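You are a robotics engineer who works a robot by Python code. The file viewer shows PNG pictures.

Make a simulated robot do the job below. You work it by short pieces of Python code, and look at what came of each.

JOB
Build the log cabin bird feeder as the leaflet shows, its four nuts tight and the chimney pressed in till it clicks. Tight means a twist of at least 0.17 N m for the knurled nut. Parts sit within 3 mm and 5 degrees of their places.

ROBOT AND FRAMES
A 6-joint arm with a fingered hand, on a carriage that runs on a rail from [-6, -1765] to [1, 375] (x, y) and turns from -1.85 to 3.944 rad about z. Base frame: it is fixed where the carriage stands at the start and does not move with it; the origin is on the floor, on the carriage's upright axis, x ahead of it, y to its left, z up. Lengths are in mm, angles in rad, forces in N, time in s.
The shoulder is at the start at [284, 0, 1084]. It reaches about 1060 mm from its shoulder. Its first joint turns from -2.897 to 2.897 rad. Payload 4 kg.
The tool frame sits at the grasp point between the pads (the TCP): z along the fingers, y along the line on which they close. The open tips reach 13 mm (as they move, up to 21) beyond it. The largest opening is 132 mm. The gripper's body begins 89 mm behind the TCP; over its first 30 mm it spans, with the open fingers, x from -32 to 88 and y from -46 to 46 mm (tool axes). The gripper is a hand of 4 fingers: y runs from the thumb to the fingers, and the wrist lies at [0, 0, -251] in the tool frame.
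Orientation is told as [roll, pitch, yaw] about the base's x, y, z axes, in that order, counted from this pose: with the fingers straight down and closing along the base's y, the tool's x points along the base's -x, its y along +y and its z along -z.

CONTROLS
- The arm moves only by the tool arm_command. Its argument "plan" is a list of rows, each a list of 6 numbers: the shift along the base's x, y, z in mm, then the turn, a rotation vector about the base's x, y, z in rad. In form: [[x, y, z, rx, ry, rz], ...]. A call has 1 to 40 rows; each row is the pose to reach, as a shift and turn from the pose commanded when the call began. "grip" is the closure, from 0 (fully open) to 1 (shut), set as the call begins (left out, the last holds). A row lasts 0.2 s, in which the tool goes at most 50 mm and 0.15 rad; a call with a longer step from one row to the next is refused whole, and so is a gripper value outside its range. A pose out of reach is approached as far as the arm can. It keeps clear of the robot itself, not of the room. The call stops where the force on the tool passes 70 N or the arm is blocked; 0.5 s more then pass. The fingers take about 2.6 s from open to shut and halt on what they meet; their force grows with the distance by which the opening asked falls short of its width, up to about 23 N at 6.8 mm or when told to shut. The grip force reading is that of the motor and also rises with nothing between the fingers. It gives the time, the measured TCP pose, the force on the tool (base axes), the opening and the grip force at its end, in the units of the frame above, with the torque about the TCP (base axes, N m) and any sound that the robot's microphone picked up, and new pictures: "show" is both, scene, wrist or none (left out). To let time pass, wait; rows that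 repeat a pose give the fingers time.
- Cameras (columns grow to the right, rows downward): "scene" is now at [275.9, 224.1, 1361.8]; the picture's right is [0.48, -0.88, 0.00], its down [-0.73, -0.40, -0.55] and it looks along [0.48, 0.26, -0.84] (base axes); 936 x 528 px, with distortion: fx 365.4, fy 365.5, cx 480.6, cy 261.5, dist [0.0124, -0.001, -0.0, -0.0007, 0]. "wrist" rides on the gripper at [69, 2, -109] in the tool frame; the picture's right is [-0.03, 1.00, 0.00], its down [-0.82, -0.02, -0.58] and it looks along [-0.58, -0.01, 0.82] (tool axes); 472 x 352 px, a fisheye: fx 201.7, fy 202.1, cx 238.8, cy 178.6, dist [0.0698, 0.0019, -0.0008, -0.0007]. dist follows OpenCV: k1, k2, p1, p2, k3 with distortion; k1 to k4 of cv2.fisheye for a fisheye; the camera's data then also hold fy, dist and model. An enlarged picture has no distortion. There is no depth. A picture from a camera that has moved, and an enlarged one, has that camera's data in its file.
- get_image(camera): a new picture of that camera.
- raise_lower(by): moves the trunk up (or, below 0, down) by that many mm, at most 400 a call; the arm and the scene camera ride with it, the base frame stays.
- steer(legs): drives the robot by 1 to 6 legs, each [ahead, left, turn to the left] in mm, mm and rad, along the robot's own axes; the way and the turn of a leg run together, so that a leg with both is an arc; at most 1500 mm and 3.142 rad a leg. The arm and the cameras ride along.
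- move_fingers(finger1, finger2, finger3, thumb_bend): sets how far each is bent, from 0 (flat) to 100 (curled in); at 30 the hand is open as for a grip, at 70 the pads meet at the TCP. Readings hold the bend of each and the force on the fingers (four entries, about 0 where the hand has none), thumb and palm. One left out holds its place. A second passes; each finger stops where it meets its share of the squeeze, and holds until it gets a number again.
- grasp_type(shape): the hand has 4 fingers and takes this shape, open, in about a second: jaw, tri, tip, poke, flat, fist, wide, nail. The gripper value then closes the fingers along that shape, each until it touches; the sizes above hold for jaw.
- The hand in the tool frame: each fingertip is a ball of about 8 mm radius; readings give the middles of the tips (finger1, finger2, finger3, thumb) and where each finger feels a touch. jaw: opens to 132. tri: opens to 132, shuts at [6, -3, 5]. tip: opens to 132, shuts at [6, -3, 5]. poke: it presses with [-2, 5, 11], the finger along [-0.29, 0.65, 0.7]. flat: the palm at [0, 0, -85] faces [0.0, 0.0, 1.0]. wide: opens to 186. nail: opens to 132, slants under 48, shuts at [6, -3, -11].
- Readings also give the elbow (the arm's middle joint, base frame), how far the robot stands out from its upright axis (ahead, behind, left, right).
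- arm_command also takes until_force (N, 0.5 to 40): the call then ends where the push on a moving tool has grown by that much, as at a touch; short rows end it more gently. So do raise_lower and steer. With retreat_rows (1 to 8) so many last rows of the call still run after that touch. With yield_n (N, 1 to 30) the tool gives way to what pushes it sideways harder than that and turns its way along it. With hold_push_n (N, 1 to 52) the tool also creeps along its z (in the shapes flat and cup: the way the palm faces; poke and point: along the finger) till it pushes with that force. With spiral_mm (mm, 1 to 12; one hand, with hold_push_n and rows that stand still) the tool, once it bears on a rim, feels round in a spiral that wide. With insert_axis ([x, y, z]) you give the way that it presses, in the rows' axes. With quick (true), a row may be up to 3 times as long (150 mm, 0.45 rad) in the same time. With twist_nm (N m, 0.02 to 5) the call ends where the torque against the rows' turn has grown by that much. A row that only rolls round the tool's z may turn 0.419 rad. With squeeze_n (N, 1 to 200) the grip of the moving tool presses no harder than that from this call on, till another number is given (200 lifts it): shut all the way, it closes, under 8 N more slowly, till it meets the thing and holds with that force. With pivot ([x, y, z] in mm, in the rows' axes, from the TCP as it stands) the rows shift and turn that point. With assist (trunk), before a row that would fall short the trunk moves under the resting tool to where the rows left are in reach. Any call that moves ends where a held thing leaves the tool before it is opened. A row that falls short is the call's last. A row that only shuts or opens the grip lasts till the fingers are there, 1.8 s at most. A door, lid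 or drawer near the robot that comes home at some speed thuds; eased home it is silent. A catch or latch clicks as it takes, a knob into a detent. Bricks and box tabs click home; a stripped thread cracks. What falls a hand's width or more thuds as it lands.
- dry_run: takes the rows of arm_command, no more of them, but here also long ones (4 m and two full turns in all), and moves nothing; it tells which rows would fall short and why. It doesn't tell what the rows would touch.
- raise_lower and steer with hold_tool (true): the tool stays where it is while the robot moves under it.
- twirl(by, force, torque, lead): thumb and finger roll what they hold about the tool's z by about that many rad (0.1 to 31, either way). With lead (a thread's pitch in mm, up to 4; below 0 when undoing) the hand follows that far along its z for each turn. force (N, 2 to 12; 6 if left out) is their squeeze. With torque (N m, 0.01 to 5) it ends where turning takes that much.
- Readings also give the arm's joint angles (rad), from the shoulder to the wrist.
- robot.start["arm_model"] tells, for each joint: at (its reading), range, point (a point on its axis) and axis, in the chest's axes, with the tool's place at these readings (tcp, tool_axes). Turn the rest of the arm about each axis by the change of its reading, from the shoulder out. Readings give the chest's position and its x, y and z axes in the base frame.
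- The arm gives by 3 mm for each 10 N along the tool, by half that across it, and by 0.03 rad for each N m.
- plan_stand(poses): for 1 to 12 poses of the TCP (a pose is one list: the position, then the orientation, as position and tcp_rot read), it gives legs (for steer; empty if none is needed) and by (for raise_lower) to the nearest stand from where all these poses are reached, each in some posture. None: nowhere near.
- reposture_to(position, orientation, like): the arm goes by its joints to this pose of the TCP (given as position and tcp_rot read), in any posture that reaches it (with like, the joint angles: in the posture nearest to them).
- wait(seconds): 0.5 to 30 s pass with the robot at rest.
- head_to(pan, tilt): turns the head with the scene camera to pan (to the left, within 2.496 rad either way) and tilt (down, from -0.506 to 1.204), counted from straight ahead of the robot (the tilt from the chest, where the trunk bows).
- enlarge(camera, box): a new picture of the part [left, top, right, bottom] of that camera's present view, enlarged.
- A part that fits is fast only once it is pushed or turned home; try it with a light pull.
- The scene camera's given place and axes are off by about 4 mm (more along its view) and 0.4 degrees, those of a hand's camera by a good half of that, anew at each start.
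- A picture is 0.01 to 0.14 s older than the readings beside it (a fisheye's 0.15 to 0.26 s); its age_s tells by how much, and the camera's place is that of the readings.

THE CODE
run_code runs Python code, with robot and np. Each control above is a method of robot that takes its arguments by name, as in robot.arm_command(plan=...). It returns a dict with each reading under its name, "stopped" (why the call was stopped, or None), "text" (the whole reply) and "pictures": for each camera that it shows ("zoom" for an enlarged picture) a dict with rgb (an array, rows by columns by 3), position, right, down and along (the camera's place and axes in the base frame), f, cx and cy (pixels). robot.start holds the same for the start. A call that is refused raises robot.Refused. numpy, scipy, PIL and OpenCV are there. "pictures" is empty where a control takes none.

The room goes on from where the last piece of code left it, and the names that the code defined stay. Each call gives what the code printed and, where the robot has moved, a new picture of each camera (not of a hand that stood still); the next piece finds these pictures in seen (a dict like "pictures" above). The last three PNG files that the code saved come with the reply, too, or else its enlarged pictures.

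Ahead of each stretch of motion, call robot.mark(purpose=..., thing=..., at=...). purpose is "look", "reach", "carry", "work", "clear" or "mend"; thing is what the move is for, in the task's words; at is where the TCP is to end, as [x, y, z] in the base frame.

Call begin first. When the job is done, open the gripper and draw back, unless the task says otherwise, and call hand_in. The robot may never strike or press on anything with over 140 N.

Request:
begin()

```text
The code runs in /workdir/runs/start0.
time: 0.0
position: [536.9, 57.8, 1176.5]
tcp_rot: [0.001, 0.001, 0.0]
wrist_force: [-0.4, 0.0, -0.4]
moment: [-0.01, 0.0, 0.0]
grip_width: 131.9
grip_force: 0.1
shape: jaw
bend: [30.0, 30.0, 30.0, 30.0]
finger forces: [0.0, 0.0, 0.0, 0.1, 0.0, 0.1]
fingertips: [[17.6, 73.1, 5.6], [-18.2, 74.3, 5.0], [-18.2, -73.9, 4.8], [17.8, -73.6, 5.2]]
joint angles: [-0.223, -0.36, 0.0, 2.217, 0.0, 1.285, -1.347]
elbow: [175.9, -26.4, 1493.0]
trunk travel left (down, up): [-400.0, 228.0]
robot x, y, heading: [1.4, -0.8, 0.001]
stands out: [585.0, 300.0, 606.0, 1995.0]
chest position: [283.6, -0.2, 1084.3]
chest axes: [[1.0, 0.0, 0.0], [0.0, 1.0, 0.0], [0.0, 0.0, 1.0]]
head pan, tilt: [0.503, 0.991]
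at 0 s; pictures: scene, wrist
```

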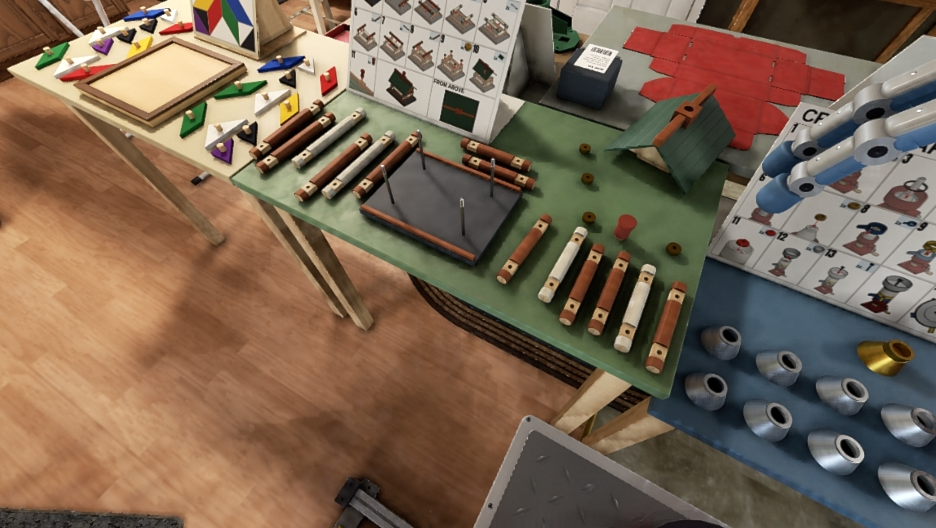

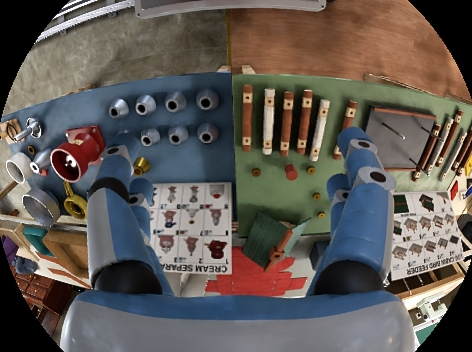

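```python
import pprint
s=robot.start
for k,v in s.items():
    if k not in('pictures','text'): print(k, v)
for c,p in s['pictures'].items():
    print(c,{k:v for k,v in p.items() if k!='rgb'})
r=robot.enlarge(camera='scene',box=[330,0,560,150])
r=robot.enlarge(camera='scene',box=[230,80,550,280])
r=robot.enlarge(camera='scene',box=[470,80,790,400])
print(r['text'])
```

```text
stopped None
time 0.0
position [536.9, 57.8, 1176.5]
tcp_rot [0.001, 0.001, 0.0]
wrist_force [-0.4, 0.0, -0.4]
moment [-0.01, 0.0, 0.0]
grip_width 131.9
grip_force 0.1
shape jaw
bend [30.0, 30.0, 30.0, 30.0]
finger forces [0.0, 0.0, 0.0, 0.1, 0.0, 0.1]
fingertips [[17.6, 73.1, 5.6], [-18.2, 74.3, 5.0], [-18.2, -73.9, 4.8], [17.8, -73.6, 5.2]]
joint angles [-0.223, -0.36, 0.0, 2.217, 0.0, 1.285, -1.347]
elbow [175.9, -26.4, 1493.0]
trunk travel left (down, up) [-400.0, 228.0]
robot x, y, heading [1.4, -0.8, 0.001]
stands out [585.0, 300.0, 606.0, 1995.0]
chest position [283.6, -0.2, 1084.3]
chest axes [[1.0, 0.0, 0.0], [0.0, 1.0, 0.0], [0.0, 0.0, 1.0]]
head pan, tilt [0.503, 0.991]
arm_model {'at': [-0.2241, -0.36006, 0.0, 2.21674, -0.00017, 1.28491, -1.34652], 'range': [[-2.86234, 2.86234], [-1.46608, 2.05949], [0.0, 0.0], [0.03491, 2.56563], [-2.86234, 2.86234], [-2.00713, 2.00713], [-3.00197, 3.00197]], 'point': [[0.0, 0.0, -162.5], [0.0, 0.0, 0.0], [-43.7, -10.0, 119.0], [-109.1, -24.9, 410.9], [14.4, 3.3, 415.4], [253.6, 57.8, 343.3], [253.6, 57.8, 273.3]], 'axis': [[0.0, 0.0, -1.0], [-0.2223, 0.975, 0.0], [0.0, 0.0, 0.0], [-0.2223, 0.975, 0.0], [0.9354, 0.2133, -0.2819], [-0.2223, 0.975, -0.0001], [0.0001, -0.0001, -1.0]], 'slides': [False, False, False, False, False, False, False], 'tcp': [253.6, 57.8, 92.0], 'tool_axes': [[-1.0, 0.0, -0.0001], [0.0, 1.0, -0.0001], [0.0001, -0.0001, -1.0]]}
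scene {'position': array([ 275.9,  224.1, 1361.8]), 'right': array([ 0.4813, -0.8765,  0.    ]), 'down': array([-0.7332, -0.4027, -0.5479]), 'along': array([ 0.4803,  0.2637, -0.8365]), 'f': 365.4, 'cx': 480.6, 'cy': 261.5, 'fy': 365.5, 'dist': array([ 0.0124, -0.001 , -0.    , -0.0007,  0.    ]), 'model': 'radial', 'age_s': 0.023}
wrist {'position': array([ 468.4,   60.4, 1286.8]), 'right': array([ 2.420e-02,  9.997e-01, -2.000e-04]), 'down': array([ 0.8161, -0.0197,  0.5776]), 'along': array([ 0.5774, -0.014 , -0.8164]), 'f': 201.7, 'cx': 238.8, 'cy': 178.6, 'fy': 202.1, 'dist': array([ 0.0698,  0.0019, -0.0008, -0.0007]), 'model': 'fisheye', 'age_s': 0.216}
1.65 times; it has an f, cx and cy of its own
at 0 s; pictures: 002_zoom.png, 003_zoom.png, 004_zoom.png
```

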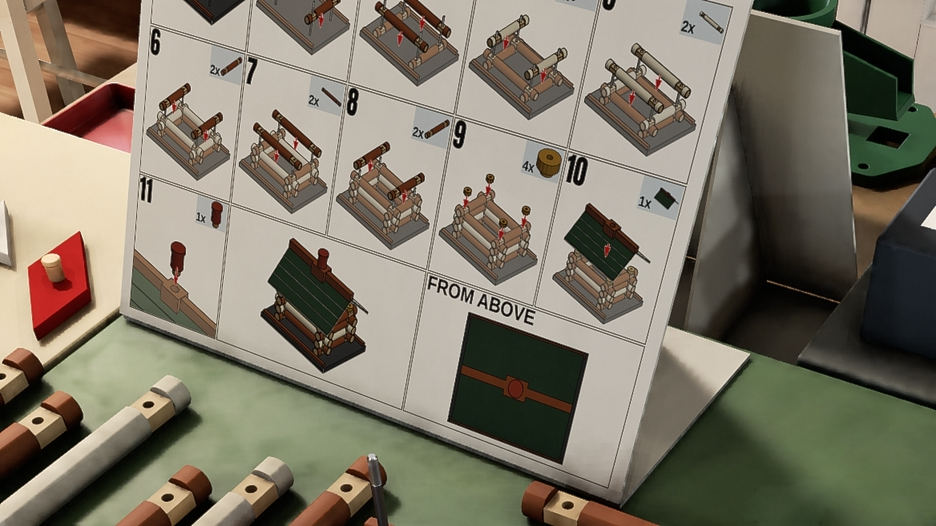

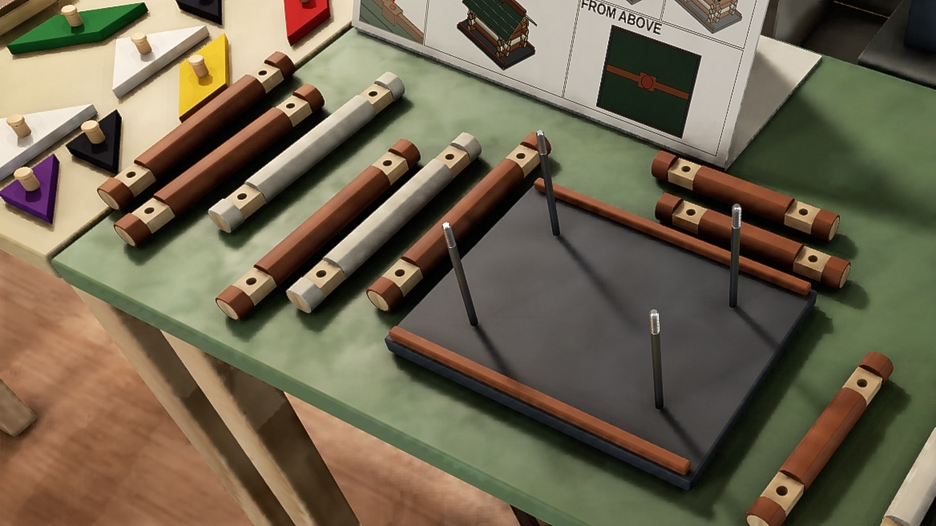

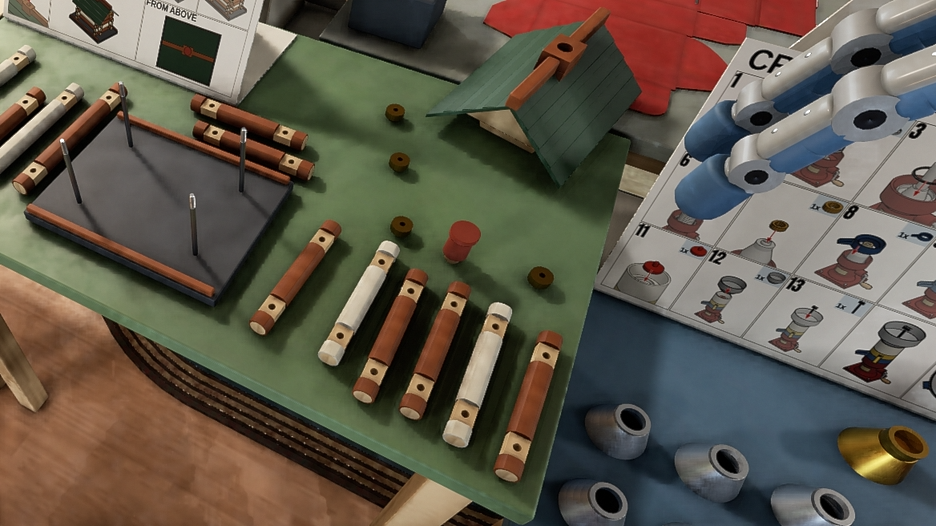

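```python
start_scene=robot.start['pictures']['scene']
robot.mark(purpose='look',thing='leaflet',at=[536.9,57.8,1176.5])
r=robot.head_to(pan=0.62,tilt=0.72)
print(r['text'])
print({k:v for k,v in r['pictures']['scene'].items() if k!='rgb'})
```

```text
time: 1.2
position: [536.9, 57.8, 1176.5]
tcp_rot: [0.001, 0.001, 0.0]
wrist_force: [0.3, -0.7, -0.6]
moment: [-0.02, -0.03, 0.01]
grip_width: 131.9
grip_force: 0.1
shape: jaw
bend: [30.0, 30.0, 30.0, 30.0]
finger forces: [0.0, 0.0, 0.1, 0.0, 0.0, 0.1]
fingertips: [[17.6, 73.1, 5.6], [-18.2, 74.3, 5.0], [-18.2, -73.9, 4.8], [17.8, -73.6, 5.2]]
joint angles: [-0.223, -0.36, 0.0, 2.217, 0.0, 1.285, -1.347]
elbow: [175.9, -26.4, 1493.0]
trunk travel left (down, up): [-400.0, 228.0]
robot x, y, heading: [1.4, -0.8, 0.001]
stands out: [585.0, 300.0, 606.0, 1995.0]
chest position: [283.6, -0.2, 1084.3]
chest axes: [[1.0, 0.0, 0.0], [0.0, 1.0, 0.0], [0.0, 0.0, 1.0]]
head pan, tilt: [0.62, 0.721]
{'position': array([ 282.9,  239.4, 1383. ]), 'right': array([ 0.5809, -0.814 ,  0.    ]), 'down': array([-0.5374, -0.3835, -0.7511]), 'along': array([ 0.6114,  0.4363, -0.6602]), 'f': 365.4, 'cx': 480.6, 'cy': 261.5, 'fy': 365.5, 'dist': array([ 0.0124, -0.001 , -0.    , -0.0007,  0.    ]), 'model': 'radial', 'age_s': 0.031}
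at 1 s; pictures: scene, wrist
```

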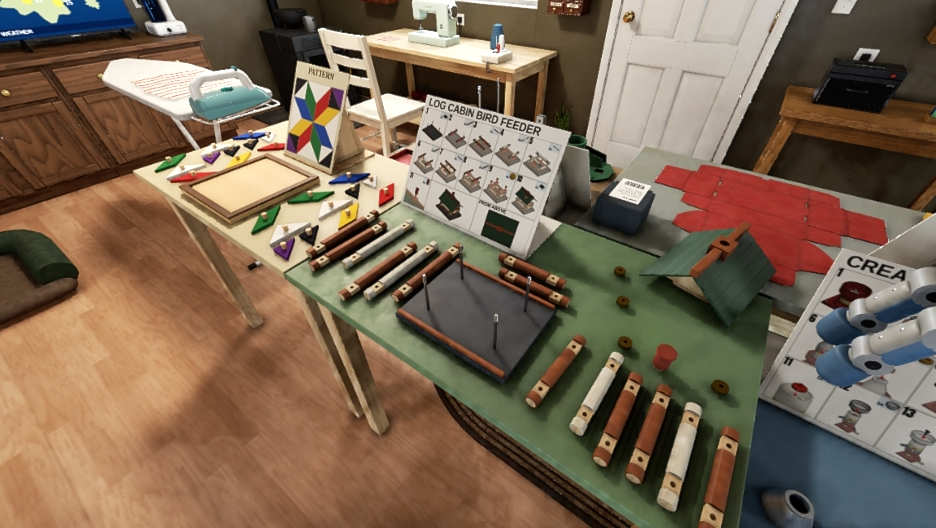

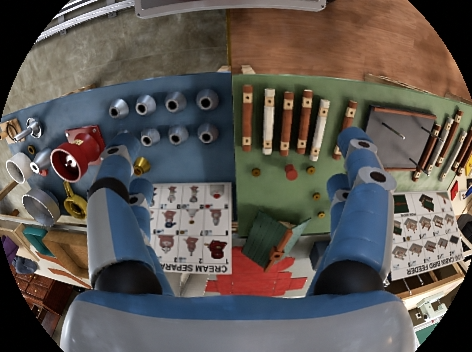

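```python
r=robot.enlarge(camera='scene',box=[405,88,585,190])
r=robot.enlarge(camera='scene',box=[400,140,560,230])
r=robot.enlarge(camera='scene',box=[395,170,555,260])
```

```text
at 1 s; pictures: 007_zoom.png, 008_zoom.png, 009_zoom.png
```

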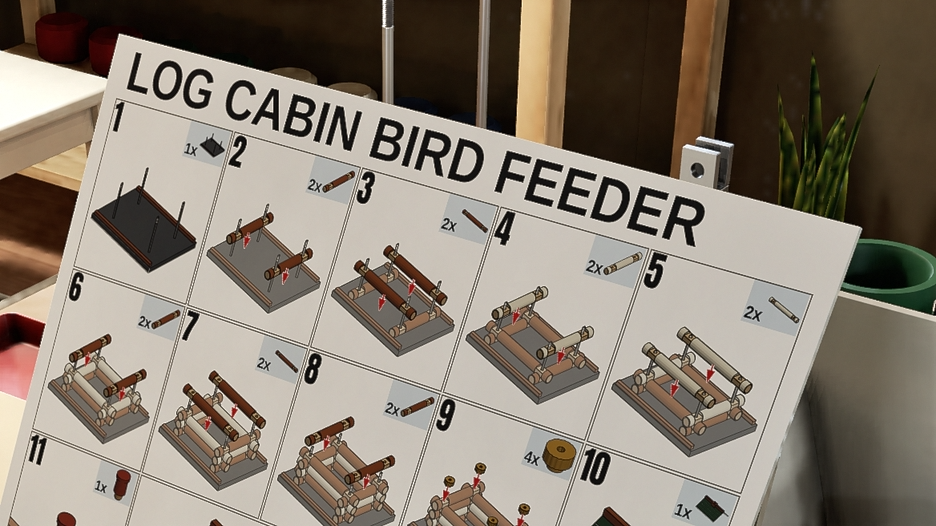

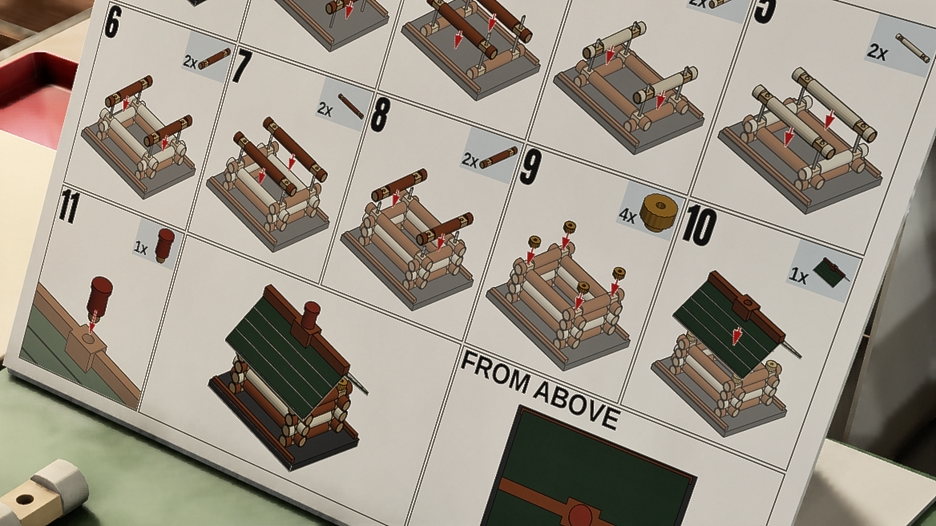

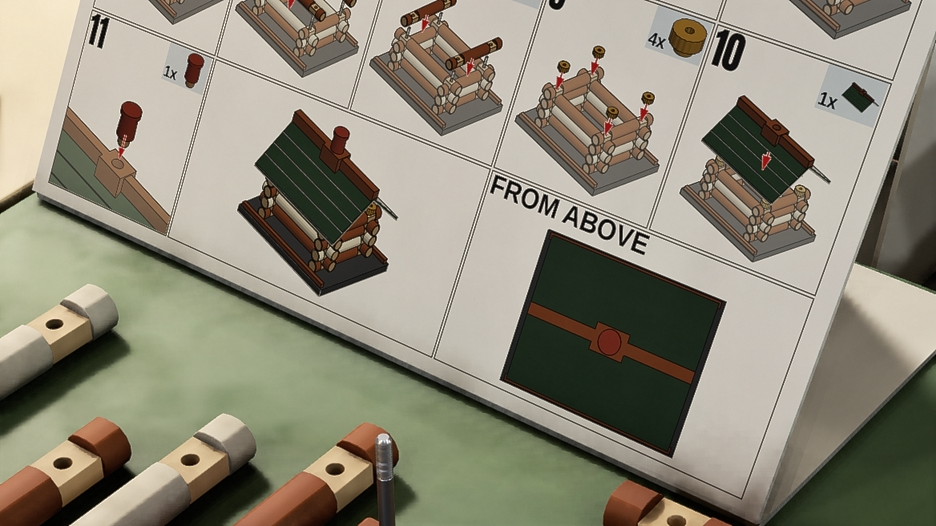

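```python
r=robot.enlarge(camera='scene',box=[415,105,495,160])
r=robot.enlarge(camera='scene',box=[475,160,555,215])
r=robot.enlarge(camera='scene',box=[400,175,480,230])
```

```text
at 1 s; pictures: 010_zoom.png, 011_zoom.png, 012_zoom.png
```

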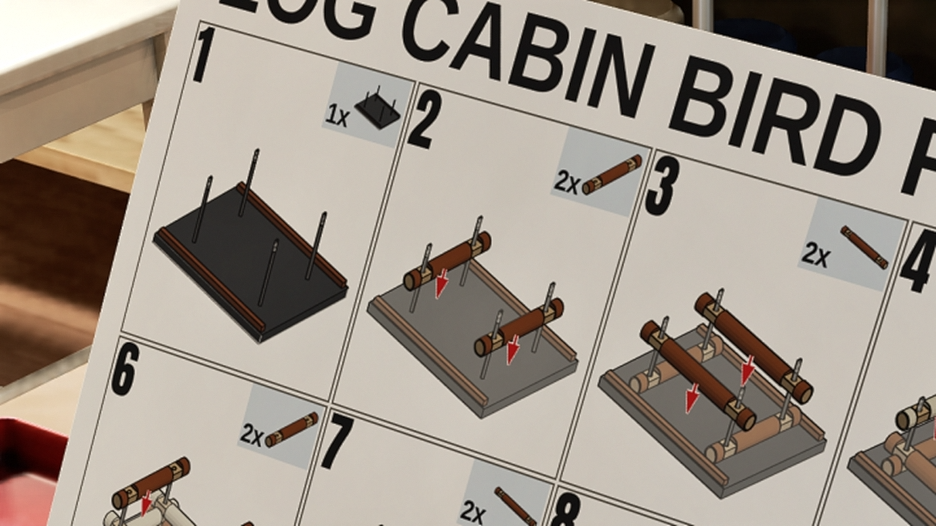

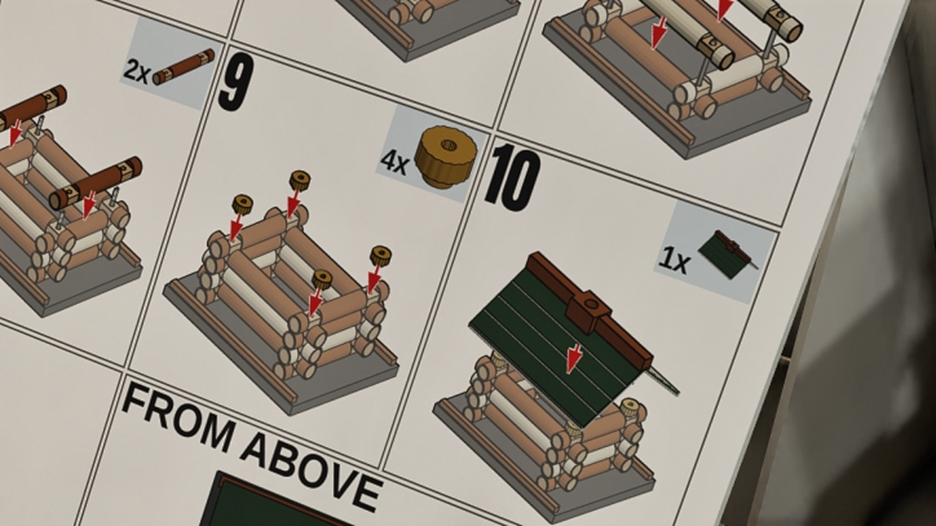

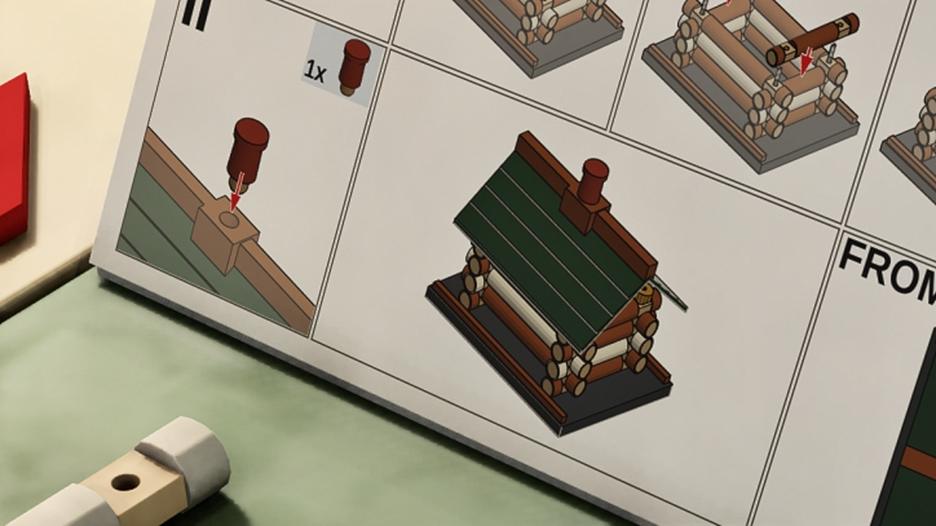

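```python
src='''
import numpy as np, cv2
from PIL import Image, ImageDraw
from scipy.spatial.transform import Rotation as Rot
from scipy.optimize import least_squares
def camR(p): 
    R=np.array([p['right'],p['down'],p['along']],float)
    u,_,vt=np.linalg.svd(R); return u@vt
def Kof(p): return np.array([[p['f'],0,p['cx']],[0,p.get('fy',p['f']),p['cy']],[0,0,1.]])
def proj(p,X):
    X=np.atleast_2d(np.array(X,float)); c=(X-np.array(p['position']))@camR(p).T
    m=p.get('model'); d=p.get('dist')
    if m=='fisheye':
        r=np.hypot(c[:,0],c[:,1]); th=np.arctan2(r,c[:,2]); t2=th*th
        td=th*(1+d[0]*t2+d[1]*t2**2+d[2]*t2**3+d[3]*t2**4)
        s=td/np.maximum(r,1e-9); x=c[:,0]*s; y=c[:,1]*s
    else:
        x=c[:,0]/c[:,2]; y=c[:,1]/c[:,2]
        if m=='radial' and d is not None:
            r2=x*x+y*y; k=1+d[0]*r2+d[1]*r2*r2+d[4]*r2**3
            x,y=x*k+2*d[2]*x*y+d[3]*(r2+2*x*x), y*k+d[2]*(r2+2*y*y)+2*d[3]*x*y
    return np.stack([p['f']*x+p['cx'],p.get('fy',p['f'])*y+p['cy']],1)
def ray(p,uv):
    x=(uv[0]-p['cx'])/p['f']; y=(uv[1]-p['cy'])/p.get('fy',p['f'])
    m=p.get('model'); d=p.get('dist')
    if m=='fisheye':
        td=np.hypot(x,y); th=td
        for _ in range(20):
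            t2=th*th; th=td/(1+d[0]*t2+d[1]*t2**2+d[2]*t2**3+d[3]*t2**4)
        c=np.array([x/max(td,1e-9)*np.sin(th),y/max(td,1e-9)*np.sin(th),np.cos(th)])
    else:
        if m=='radial' and d is not None:
            q=cv2.undistortPoints(np.array([[uv]],float),Kof(p),np.array(d,float))[0,0]; x,y=q
        c=np.array([x,y,1.]); c/=np.linalg.norm(c)
    return camR(p).T@c
def onz(p,uv,z):
    d=ray(p,uv); o=np.array(p['position'],float); return o+d*(z-o[2])/d[2]
def tri(obs):
    A=np.zeros((3,3)); b=np.zeros(3)
    for p,uv in obs:
        d=ray(p,uv); M=np.eye(3)-np.outer(d,d); A+=M; b+=M@np.array(p['position'],float)
    X=np.linalg.solve(A,b)
    res=[np.linalg.norm((np.eye(3)-np.outer(ray(p,uv),ray(p,uv)))@(X-np.array(p['position']))) for p,uv in obs]
    return X,np.round(res,2)
def ortho(p,z,x0,x1,y0,y1,s=2.0):
    # top view: columns run along -y, rows along -x
    W=int((y1-y0)*s); H=int((x1-x0)*s)
    yy=y1-(np.arange(W))/s; xx=x1-(np.arange(H))/s
    Y,X=np.meshgrid(yy,xx)
    uv=proj(p,np.stack([X.ravel(),Y.ravel(),np.full(X.size,z)],1)).astype(np.float32)
    return cv2.remap(np.ascontiguousarray(p['rgb']),uv[:,0].reshape(H,W),uv[:,1].reshape(H,W),cv2.INTER_CUBIC)
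def save(a,n): Image.fromarray(np.ascontiguousarray(a)).save(n)
def meta(p): return {k:(np.round(v,4).tolist() if hasattr(v,'shape') else v) for k,v in p.items() if k!='rgb'}
'''
open('hlp.py','w').write(src); exec(src)
np.set_printoptions(precision=2,suppress=True,linewidth=160)
def zoom(cam,box): return robot.enlarge(camera=cam,box=[int(round(b)) for b in box])['pictures']['zoom']
W0a=zoom('wrist',[230,70,350,190]); print(meta(W0a), W0a['rgb'].shape)
W0b=zoom('wrist',[350,85,470,190]); print(meta(W0b))
S1a=zoom('scene',[520,310,780,528]); print(meta(S1a))
```

```text
{'position': [468.4, 60.4, 1286.8], 'right': [0.0241, 0.9997, -0.0002], 'down': [0.8161, -0.0196, 0.5776], 'along': [0.5774, -0.014, -0.8164], 'f': 672.1, 'cx': 31.4, 'cy': 430.0, 'age_s': 0.191} (472, 472, 3)
{'position': [468.4, 60.4, 1286.8], 'right': [0.0241, 0.9997, -0.0002], 'down': [0.8161, -0.0196, 0.5776], 'along': [0.5774, -0.014, -0.8164], 'f': 211.4, 'cx': 18.4, 'cy': 453.2, 'age_s': 0.191}
{'position': [282.9, 239.4, 1383.0], 'right': [0.5809, -0.814, 0.0], 'down': [-0.5374, -0.3835, -0.7511], 'along': [0.6114, 0.4363, -0.6602], 'f': 886.6, 'cx': 59.2, 'cy': -116.9, 'age_s': 0.031}
at 1 s; pictures: 013_zoom.png, 014_zoom.png, 015_zoom.png
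```

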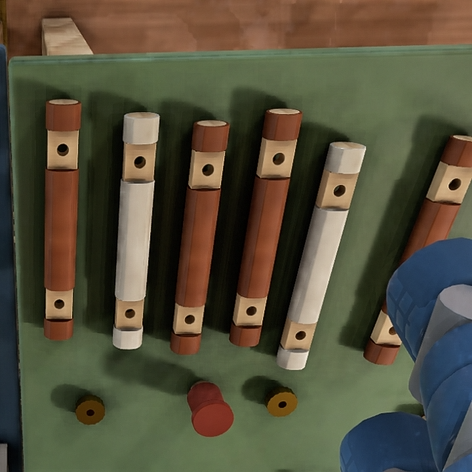

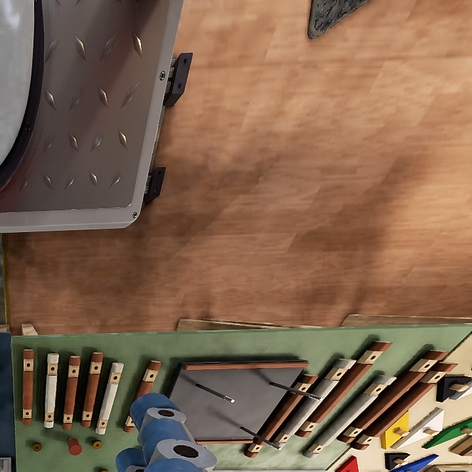

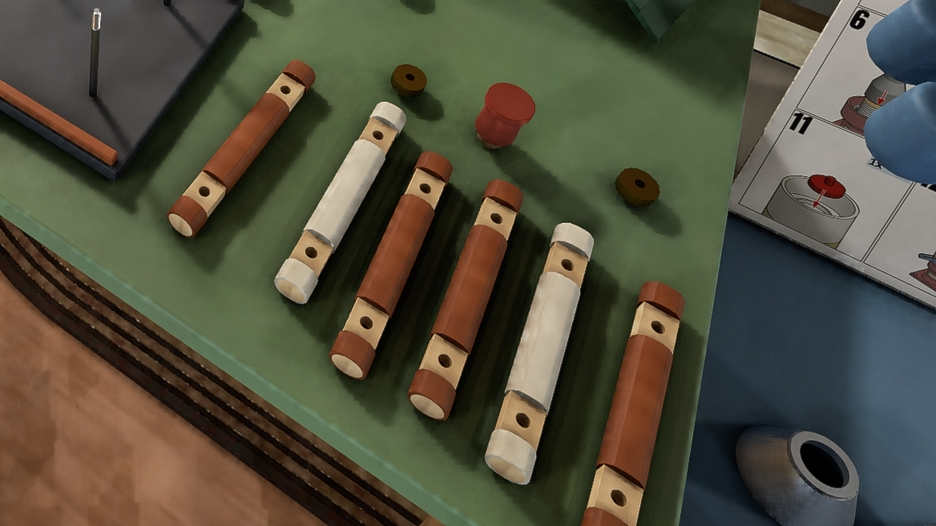

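```python
def blob(p,uv,r=10,dark=True):
    im=p['rgb'].astype(float).mean(2); u,v=int(round(uv[0])),int(round(uv[1]))
    w=im[v-r:v+r+1,u-r:u+r+1]
    lo=np.percentile(w,3); hi=np.percentile(w,70); t=(lo+hi)/2+0.1*(hi-lo)
    m=(w<t).astype(np.uint8)
    n,lab,st,ce=cv2.connectedComponentsWithStats(m)
    if n<2: return np.array(uv,float)
    k=1+np.argmin([np.hypot(*(ce[i]-r))+(100 if st[i,4]<6 else 0) for i in range(1,n)])
    return ce[k]+[u-r,v-r]
w=[(62,149),(59,303),(139,162),(130,313),(208,169),(190,319),(278,158),(251,310),(339,190),(301,335),(454,184),(91,412),(284,404)]
s=[(619,498),(658,327),(523,420),(567,265),(445,361),(496,218),(367,323),(426,188),(311,253),(377,135),(204,191),(641,186),(410,76)]
for a,b in zip(w,s):
    a2=blob(W0a,a,8); b2=blob(S1a,b,10)
    X,res=tri([(W0a,a2),(S1a,b2)]); print(a2,b2,X,res)
```

```text
[ 62.43 149.47] [618.05 497.4 ] [572.06  77.23 821.17] [1.39 1.39]
[ 58.71 303.67] [657.37 326.8 ] [680.7   75.06 823.  ] [0.89 0.89]
[139.49 161.85] [522.54 419.85] [581.3  128.45 820.71] [1.16 1.16]
[129.5 313. ] [566.94 264.47] [690.15 128.57 822.21] [0.64 0.64]
[207.61 169.54] [444.39 360.35] [587.6  174.47 820.06] [0.97 0.97]
[189.39 318.93] [496.04 218.05] [696.5  174.43 821.69] [0.54 0.54]
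[278.18 158.42] [366.   322.31] [581.91 220.55 819.35] [0.83 0.83]
[250.94 310.49] [425.06 188.07] [691.12 220.31 820.84] [0.44 0.44]
[339.08 190.4 ] [310.76 252.11] [604.07 266.27 818.67] [0.65 0.65]
[300.23 335.04] [377.52 134.95] [713.27 262.17 820.06] [0.31 0.31]
[454.52 183.84] [203.85 191.08] [602.04 344.1  817.81] [0.39 0.39]
[ 90.   412.39] [639.59 183.25] [778.59 101.14 823.86] [0.51 0.51]
[282.12 404.07] [409.78  76.8 ] [776.89 260.35 820.42] [0.07 0.07]
at 1 s; pictures: none, as the robot has not moved
```

```python
S1b=zoom('scene',[290,200,580,390]); 
S1c=zoom('scene',[590,210,800,400]); 
S1=robot.get_image(camera='scene')['pictures']['scene']
o=ortho(start_scene,820,520,1050,30,900,s=1.5)
im=Image.fromarray(o); d=ImageDraw.Draw(im)
for x in range(550,1050,50): d.line([(0,(1050-x)*1.5),(8,(1050-x)*1.5)],fill='yellow'); d.text((10,(1050-x)*1.5-5),str(x),fill='yellow')
for y in range(50,900,50): d.line([((900-y)*1.5,0),((900-y)*1.5,8)],fill='yellow'); d.text(((900-y)*1.5-8,10),str(y),fill='yellow')
im.save('o.png'); save(S1b['rgb'],'b.png'); save(S1c['rgb'],'c.png')
```

```text
at 1 s; pictures: o.png, b.png, c.png
```

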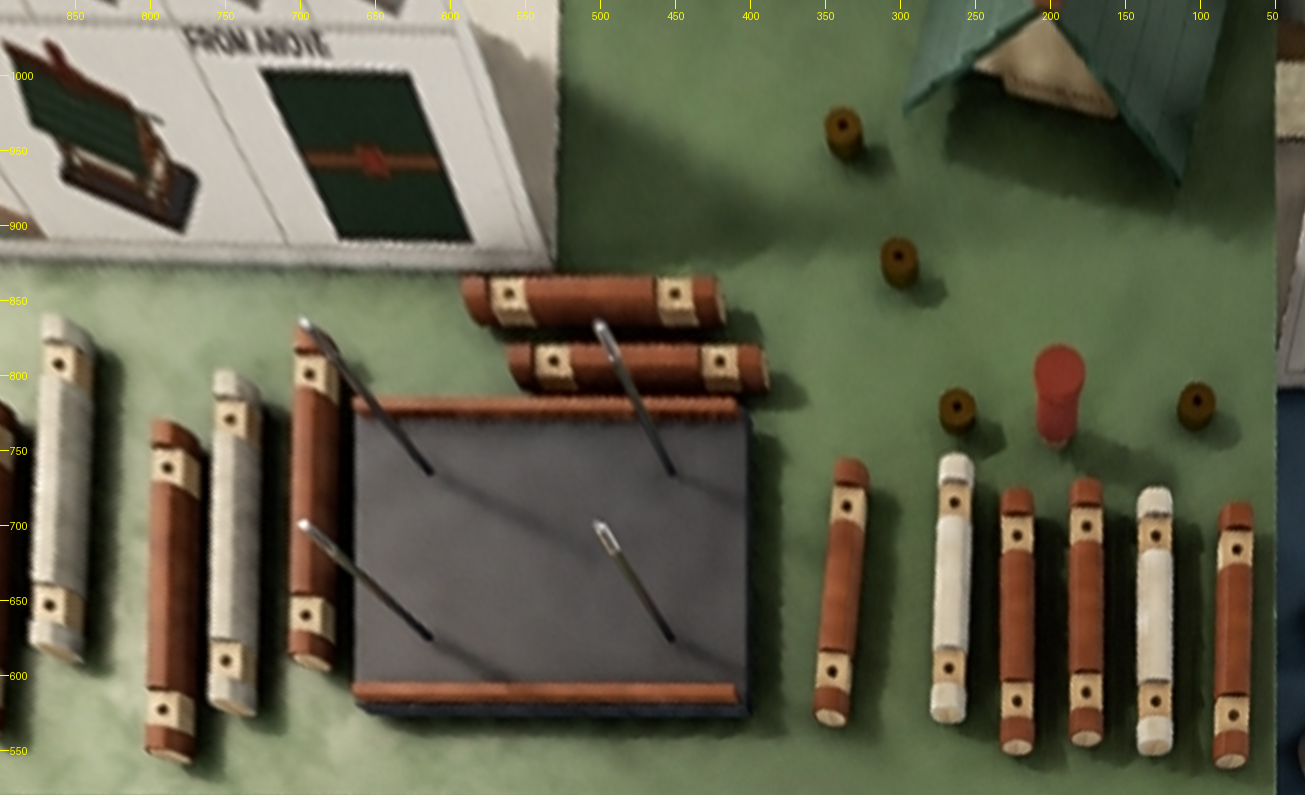

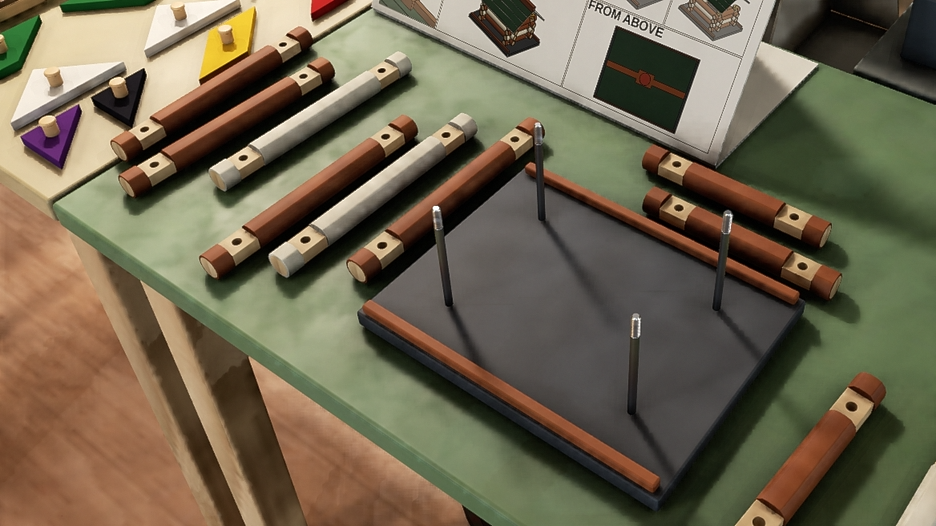

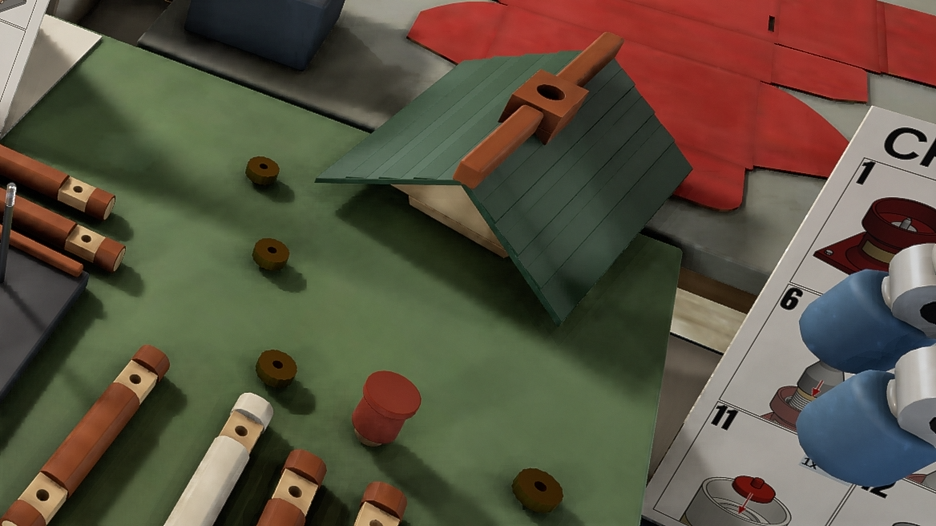

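```python
def zoomat(cam,P,X,w=None):
    uv=proj(P,X)[0]
    if cam=='scene':
        w=w or 156; h=w*528/936
    else:
        w=w or 78; h=w*352/472
    H,W=P['rgb'].shape[:2]
    l=min(max(uv[0]-w/2,0),W-w); t=min(max(uv[1]-h/2,0),H-h)
    return zoom(cam,[l,t,l+w,t+h])
a=zoomat('scene',S1,[622,450,890],70); print(meta(a))
b=zoomat('scene',S1,[590,175,815],70)
c=zoomat('scene',S1,[777,230,820],90)
```

```text
{'position': [282.9, 239.4, 1383.0], 'right': [0.5809, -0.814, 0.0], 'down': [-0.5374, -0.3835, -0.7511], 'along': [0.6114, 0.4363, -0.6602], 'f': 4883.8, 'cx': 262.0, 'cy': -578.4, 'age_s': 0.031}
at 1 s; pictures: 019_zoom.png, 020_zoom.png, 021_zoom.png
```

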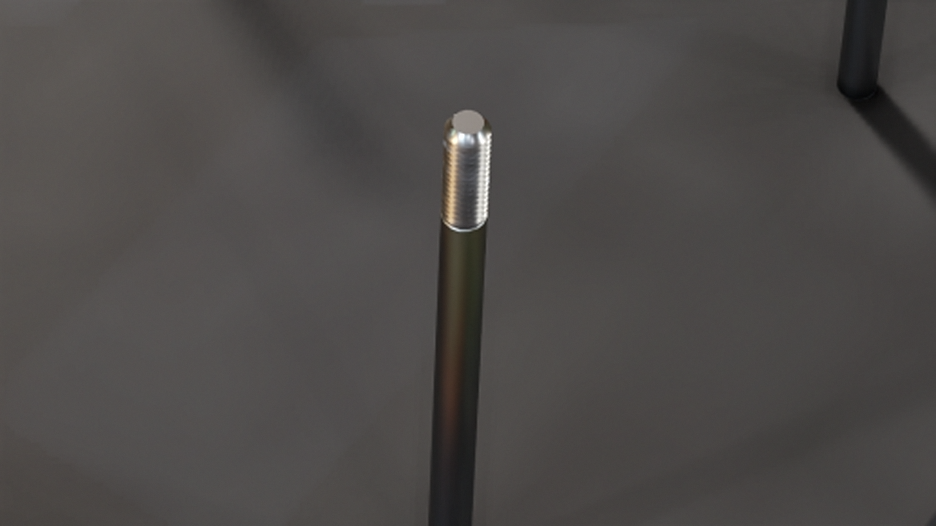

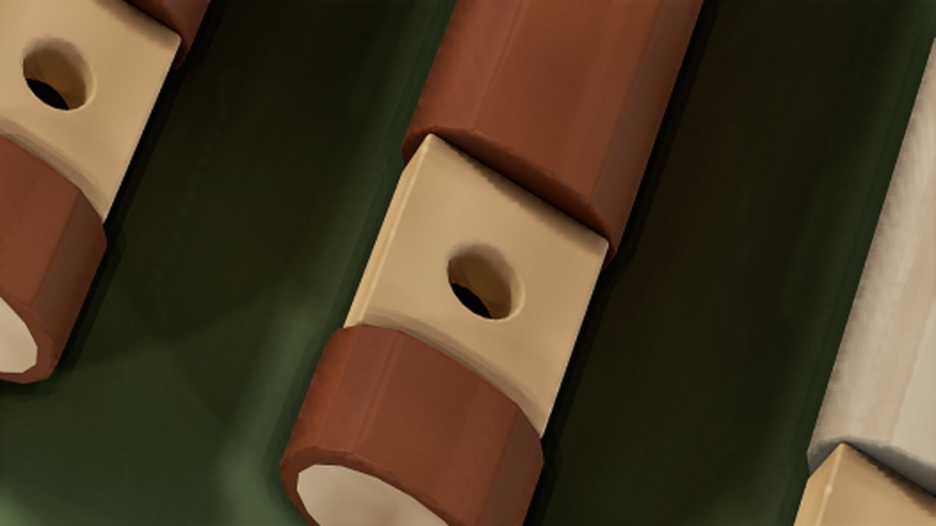

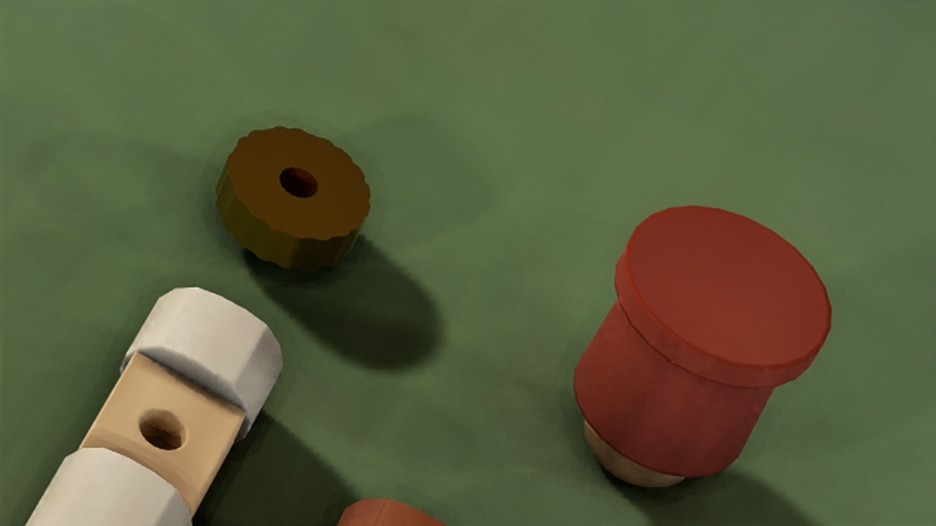

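```python
src2='''
from scipy import ndimage as ndi
def patch(p,X0,h=10,s=10,ax=None):
    n=int(2*h*s)+1; t=np.linspace(-h,h,n)
    B,A=np.meshgrid(t,t)  # rows: -x, cols: -y
    if ax is None: ax=(np.array([-1.,0,0]),np.array([0,-1.,0]))
    Xs=np.array(X0,float)+A.ravel()[:,None]*ax[0]+B.ravel()[:,None]*ax[1]
    uv=proj(p,Xs).astype(np.float32)
    return cv2.remap(np.ascontiguousarray(p['rgb']),uv[:,0].reshape(n,n),uv[:,1].reshape(n,n),cv2.INTER_CUBIC)
def fit_hole(p,X0,r0=4.5,search=7,h=14,s=10,sign=1,dr=1.2):
    X0=np.array(X0,float)
    im=patch(p,X0,h,s); g=np.log(im.astype(float).mean(2)+12); g=ndi.gaussian_filter(g,1.5)
    n=g.shape[0]; c=n//2
    yy,xx=np.mgrid[-int((r0+2.5)*s):int((r0+2.5)*s)+1,-int((r0+2.5)*s):int((r0+2.5)*s)+1]/s
    rr=np.hypot(xx,yy); k=((rr>r0+0.3)&(rr<r0+2.2)).astype(np.float32); k/=k.sum(); k2=(rr<r0-0.3).astype(np.float32); k2/=k2.sum()
    resp=sign*cv2.filter2D(g.astype(np.float32),-1,k-k2)
    Y,X=np.mgrid[:n,:n]; resp[np.hypot(Y-c,X-c)>search*s]=-9
    cy,cx=np.unravel_index(np.argmax(resp),resp.shape); cy=float(cy);cx=float(cx); r=r0*s
    lin=ndi.gaussian_filter(im.astype(float).mean(2),1.2)
    for it in range(3):
        ang=np.linspace(0,2*np.pi,72,endpoint=False); rs=np.arange(r-dr*s,r+dr*s,0.25)
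        v=ndi.map_coordinates(lin,[cy+np.outer(np.sin(ang),rs),cx+np.outer(np.cos(ang),rs)],order=1)
        dv=sign*np.gradient(v,axis=1); j=dv.argmax(1); w=dv.max(1)
        ex=cx+np.cos(ang)*rs[j]; ey=cy+np.sin(ang)*rs[j]
        ok=w>0.12*np.percentile(w,80)
        f=least_squares(lambda q:(np.hypot(ex-q[0],ey-q[1])-q[2])[ok],[cx,cy,r],loss='cauchy',f_scale=1.0)
        cx,cy,r=f.x
    Xc=X0+np.array([-(cy-c)/s,-(cx-c)/s,0])
    vis=im.copy(); cv2.circle(vis,(int(cx*16),int(cy*16)),int(r*16),(0,255,255),1,cv2.LINE_AA,4)
    return Xc,r/s,np.median(np.abs(f.fun))/s,vis
def sheet(ims,n,cols=7,sz=140):
    ims=[cv2.resize(i,(sz,sz),interpolation=cv2.INTER_AREA) for i in ims]
    while len(ims)%cols: ims.append(np.zeros((sz,sz,3),np.uint8))
    save(np.vstack([np.hstack(ims[i:i+cols]) for i in range(0,len(ims),cols)]),n)
'''
open('hlp.py','a').write(src2); exec(src2)
def lite(p): return {k:v for k,v in p.items() if k!='rgb'}
ZH=820
def o2(u,v): return np.array([1050-v/1.5,900-u/1.5,ZH])
feat={}
for n,(a,b) in dict(s1=((1233,715),(1237,549)),w1=((1155,701),(1156,535)),s2=((1086,692),(1086,526)),s3=((1017,701),(1017,536)),w2=((948,668),(954,502)),s4=((832,671),(847,506)),
   s5=((720,361),(553,360)),s6=((675,293),(509,294)),L1=((306,615),(310,374)),W1=((226,661),(231,419)),L2=((162,709),(167,468)),W2=((49,605),(58,364))).items():
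    feat[n+'a']=o2(*a); feat[n+'b']=o2(*b)
for n,uv in dict(L3a=(153,168),L3b=(298,79),L4a=(145,131),L4b=(281,46)).items():
    feat[n]=onz(S1b,uv,ZH)
for n,uv in dict(n1=(1197,405),n2=(957,407),n3=(898,256),n4=(842,125)).items(): feat[n]=o2(*uv)
OBS=[]  # (feature, camera kind, camera data, uv, weight)
vis=[]
for n,X in feat.items():
    Z=zoomat('scene',S1,X)
    Xc,r,e,v=fit_hole(Z,X,r0=2.7 if n[0]=='n' else 4.5,search=6); vis.append(v)
    print(n,Xc,round(r,2),round(e,3)); OBS.append((n,'scene',lite(Z),proj(Z,Xc)[0],'v1'))
sheet(vis,'sh.png',8)
```

```text
s1a [571.58  75.89 820.  ] 3.83 0.026
s1b [681.9  73.5 820. ] 3.84 0.029
w1a [580.65 127.54 820.  ] 3.83 0.026
w1b [691.04 127.52 820.  ] 3.85 0.026
s2a [586.76 173.79 820.  ] 3.85 0.027
s2b [697.13 173.76 820.  ] 3.86 0.026
s3a [580.77 220.06 820.  ] 3.86 0.025
s3b [691.17 219.98 820.  ] 3.85 0.05
w2a [602.65 265.62 820.  ] 3.86 0.026
w2b [713.01 261.77 820.  ] 3.9 0.029
s4a [600.42 343.25 820.  ] 3.91 0.038
s4b [710.37 333.33 820.  ] 3.9 0.049
s5a [806.93 418.02 820.  ] 3.91 0.05
s5b [807.09 528.67 820.  ] 3.93 0.054
s6a [851.97 447.96 820.  ] 3.93 0.047
s6b [851.9  558.53 820.  ] 3.92 0.044
L1a [637.27 693.87 820.  ] 3.96 0.046
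L1b [797.91 691.14 820.  ] 3.93 0.06
W1a [606.86 746.94 820.  ] 3.95 0.026
W1b [767.57 743.99 820.  ] 3.94 0.048
L2a [574.39 788.91 820.  ] 3.98 0.041
L2b [735.2  785.59 820.  ] 3.95 0.045
W2a [643.75 864.32 820.  ] 3.94 0.053
W2b [804.34 858.16 820.  ] 3.93 0.07
L3a [594.19 918.69 820.  ] 3.94 0.032
L3b [754.87 911.76 820.  ] 3.9 0.076
L4a [618.74 965.76 820.  ] 3.95 0.051
L4b [779.49 967.84 820.  ] 3.93 0.049
n1 [781.25  99.92 820.  ] 3.32 0.025
n2 [777.15 260.18 820.  ] 3.31 0.026
n3 [877.46 299.01 820.  ] 3.34 0.04
n4 [964.73 336.45 820.  ] 3.3 0.029
at 1 s; pictures: sh.png
```

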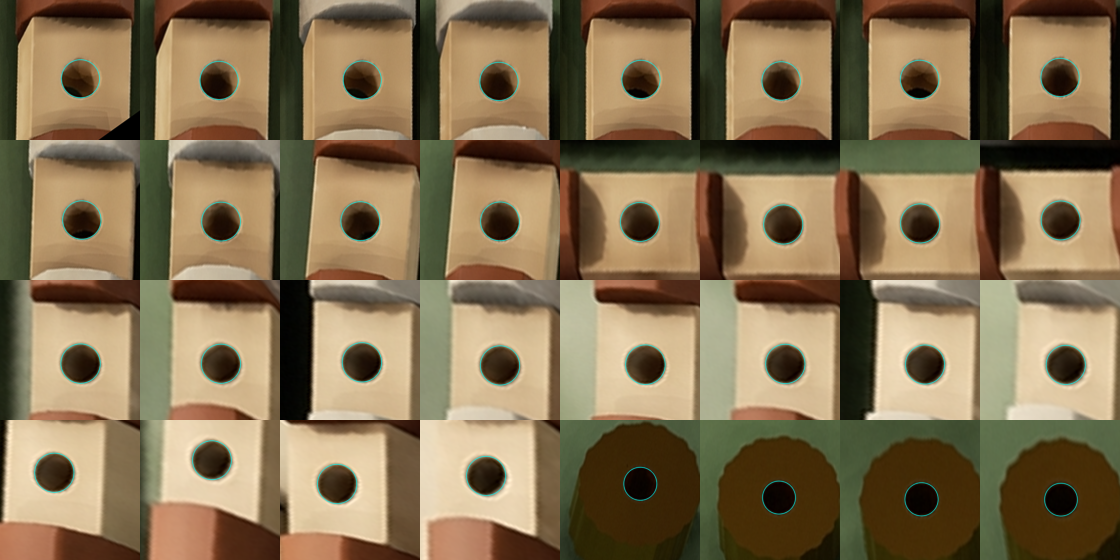

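```python
for n in feat:
    o=[q for q in OBS if q[0]==n][0]; feat[n]=onz(o[2],o[3],820)
W1=robot.get_image(camera='wrist')['pictures']['wrist']
vis=[];tmp={}
for n in ['s1a','s1b','w1a','w1b','s2a','s2b','s3a','s3b','w2a','w2b','s4a','n1','n2','n3','n4','L2a','L4a','L3a','W2a']:
    X=feat[n]; Z=zoomat('wrist',W1,X,60)
    Xc,r,e,v=fit_hole(Z,X,r0=3.3 if n[0]=='n' else 3.9,search=7); vis.append(v)
    print(n,Xc,Xc-X,round(r,2),round(e,3)); tmp[n]=(n,'wrist',lite(Z),proj(Z,Xc)[0],'v1')
sheet(vis,'sh.png',8)
tips={'r_nr':(635,317),'r_fr':(728,213),'r_nl':(437,209),'r_fl':(538,125)}
feet={'r_nr':(632,412),'r_fr':(717,308),'r_nl':(448,304),'r_fl':(541,218)}
rodv=[];rodZ={}
for n in tips:
    F=onz(S1b,feet[n],816); d=ray(S1b,tips[n]); o=S1b['position']
    t=((F-o)[:2]@d[:2])/(d[:2]@d[:2]); T=o+t*d; print(n,F,T); feat[n]=T
    Z=zoomat('scene',S1,T); rodZ[n]=Z; rodv.append(patch(Z,T,8,20))
for n in tips:
    Z=zoomat('wrist',W1,feat[n],60); rodZ[n+'w']=Z; rodv.append(patch(Z,feat[n],8,20))
sheet(rodv,'rod.png',4,240)
```

```text
s1a [573.4   78.08 820.  ] [1.83 2.19 0.  ] 3.77 0.028
s1b [682.89  75.85 820.  ] [0.98 2.35 0.  ] 3.79 0.052
w1a [582.42 129.24 820.  ] [1.77 1.7  0.  ] 3.77 0.049
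w1b [692.01 129.41 820.  ] [0.97 1.89 0.  ] 3.82 0.051
s2a [588.48 175.15 820.  ] [1.72 1.36 0.  ] 3.82 0.048
s2b [697.9  175.06 820.  ] [0.77 1.31 0.  ] 3.85 0.052
s3a [582.43 220.85 820.  ] [1.67 0.79 0.  ] 3.84 0.048
s3b [691.95 220.88 820.  ] [0.78 0.9  0.  ] 3.86 0.049
w2a [604.16 266.1  820.  ] [1.51 0.48 0.  ] 3.88 0.048
w2b [713.55 262.28 820.  ] [0.54 0.51 0.  ] 3.88 0.037
s4a [601.91 342.95 820.  ] [ 1.49 -0.31  0.  ] 3.92 0.027
n1 [781.54 101.62 820.  ] [0.29 1.7  0.  ] 3.31 0.032
n2 [777.21 260.4  820.  ] [0.06 0.21 0.  ] 3.32 0.046
n3 [876.97 298.94 820.  ] [-0.49 -0.08  0.  ] 3.29 0.053
n4 [963.36 336.07 820.  ] [-1.37 -0.39  0.  ] 3.29 0.05
L2a [575.29 782.91 820.  ] [ 0.9 -6.   0. ] 3.64 0.131
numpy/_core/fromnumeric.py:3860: RuntimeWarning: Mean of empty slice.
  return _methods._mean(a, axis=axis, dtype=dtype,
numpy/_core/_methods.py:144: RuntimeWarning: invalid value encountered in scalar divide
  ret = ret.dtype.type(ret / rcount)
L4a [625.74 965.76 820.  ] [7. 0. 0.] 3.9 nan
L3a [595.22 912.08 820.  ] [ 1.03 -6.61  0.  ] 3.82 0.098
W2a [644.18 858.24 820.  ] [ 0.43 -6.08  0.  ] 3.85 0.085
r_nr [624.2  451.17 816.  ] [623.87 451.71 912.61]
r_fr [736.03 451.08 816.  ] [735.86 451.43 912.39]
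r_nl [624.19 614.45 816.  ] [625.43 613.32 912.16]
r_fl [736.15 614.46 816.  ] [736.81 613.66 911.83]
at 1 s; pictures: sh.png, rod.png
```

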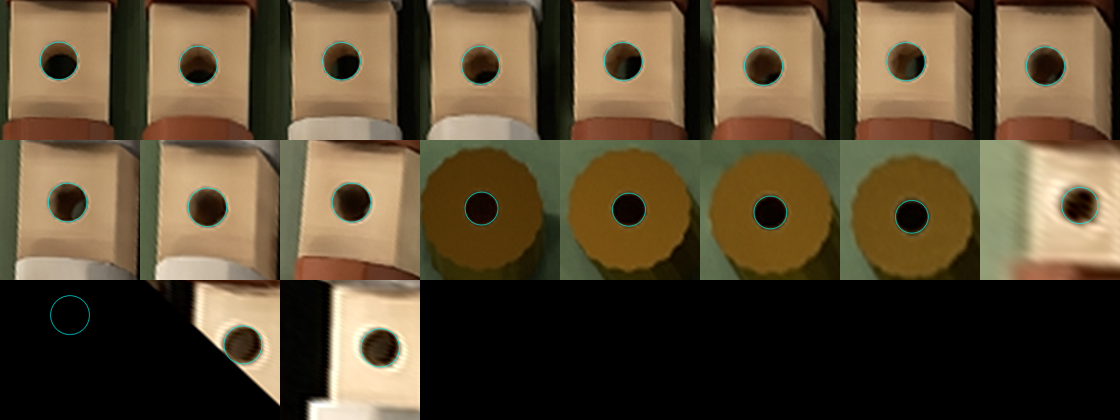

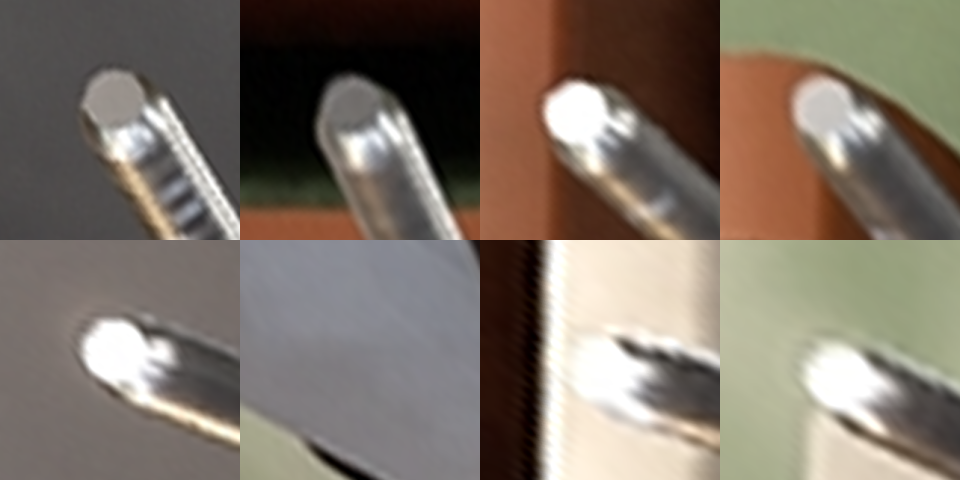

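```python
for n,o in tmp.items():
    if n not in('L2a','L4a','L3a','W2a'): OBS.append(o)
def pp(X0,uv,h,sz): return np.array(X0)+np.array([-(uv[1]-sz/2)*2*h/sz,-(uv[0]-sz/2)*2*h/sz,0])
for n,uv in dict(r_nr=(112,99),r_fr=(113,103),r_nl=(94,112),r_fl=(102,104)).items():
    OBS.append((n,'scene',lite(rodZ[n]),proj(rodZ[n],pp(feat[n],uv,8,240))[0],'v1'))
for n,uv in dict(r_nr=(113,112)).items():
    OBS.append((n,'wrist',lite(rodZ[n+'w']),proj(rodZ[n+'w'],pp(feat[n],uv,8,240))[0],'v1'))
Rw1=zoom('wrist',[232,200,322,280])
Rs1=zoom('scene',[630,215,800,330])
```

```text
at 1 s; pictures: 082_zoom.png, 083_zoom.png
```

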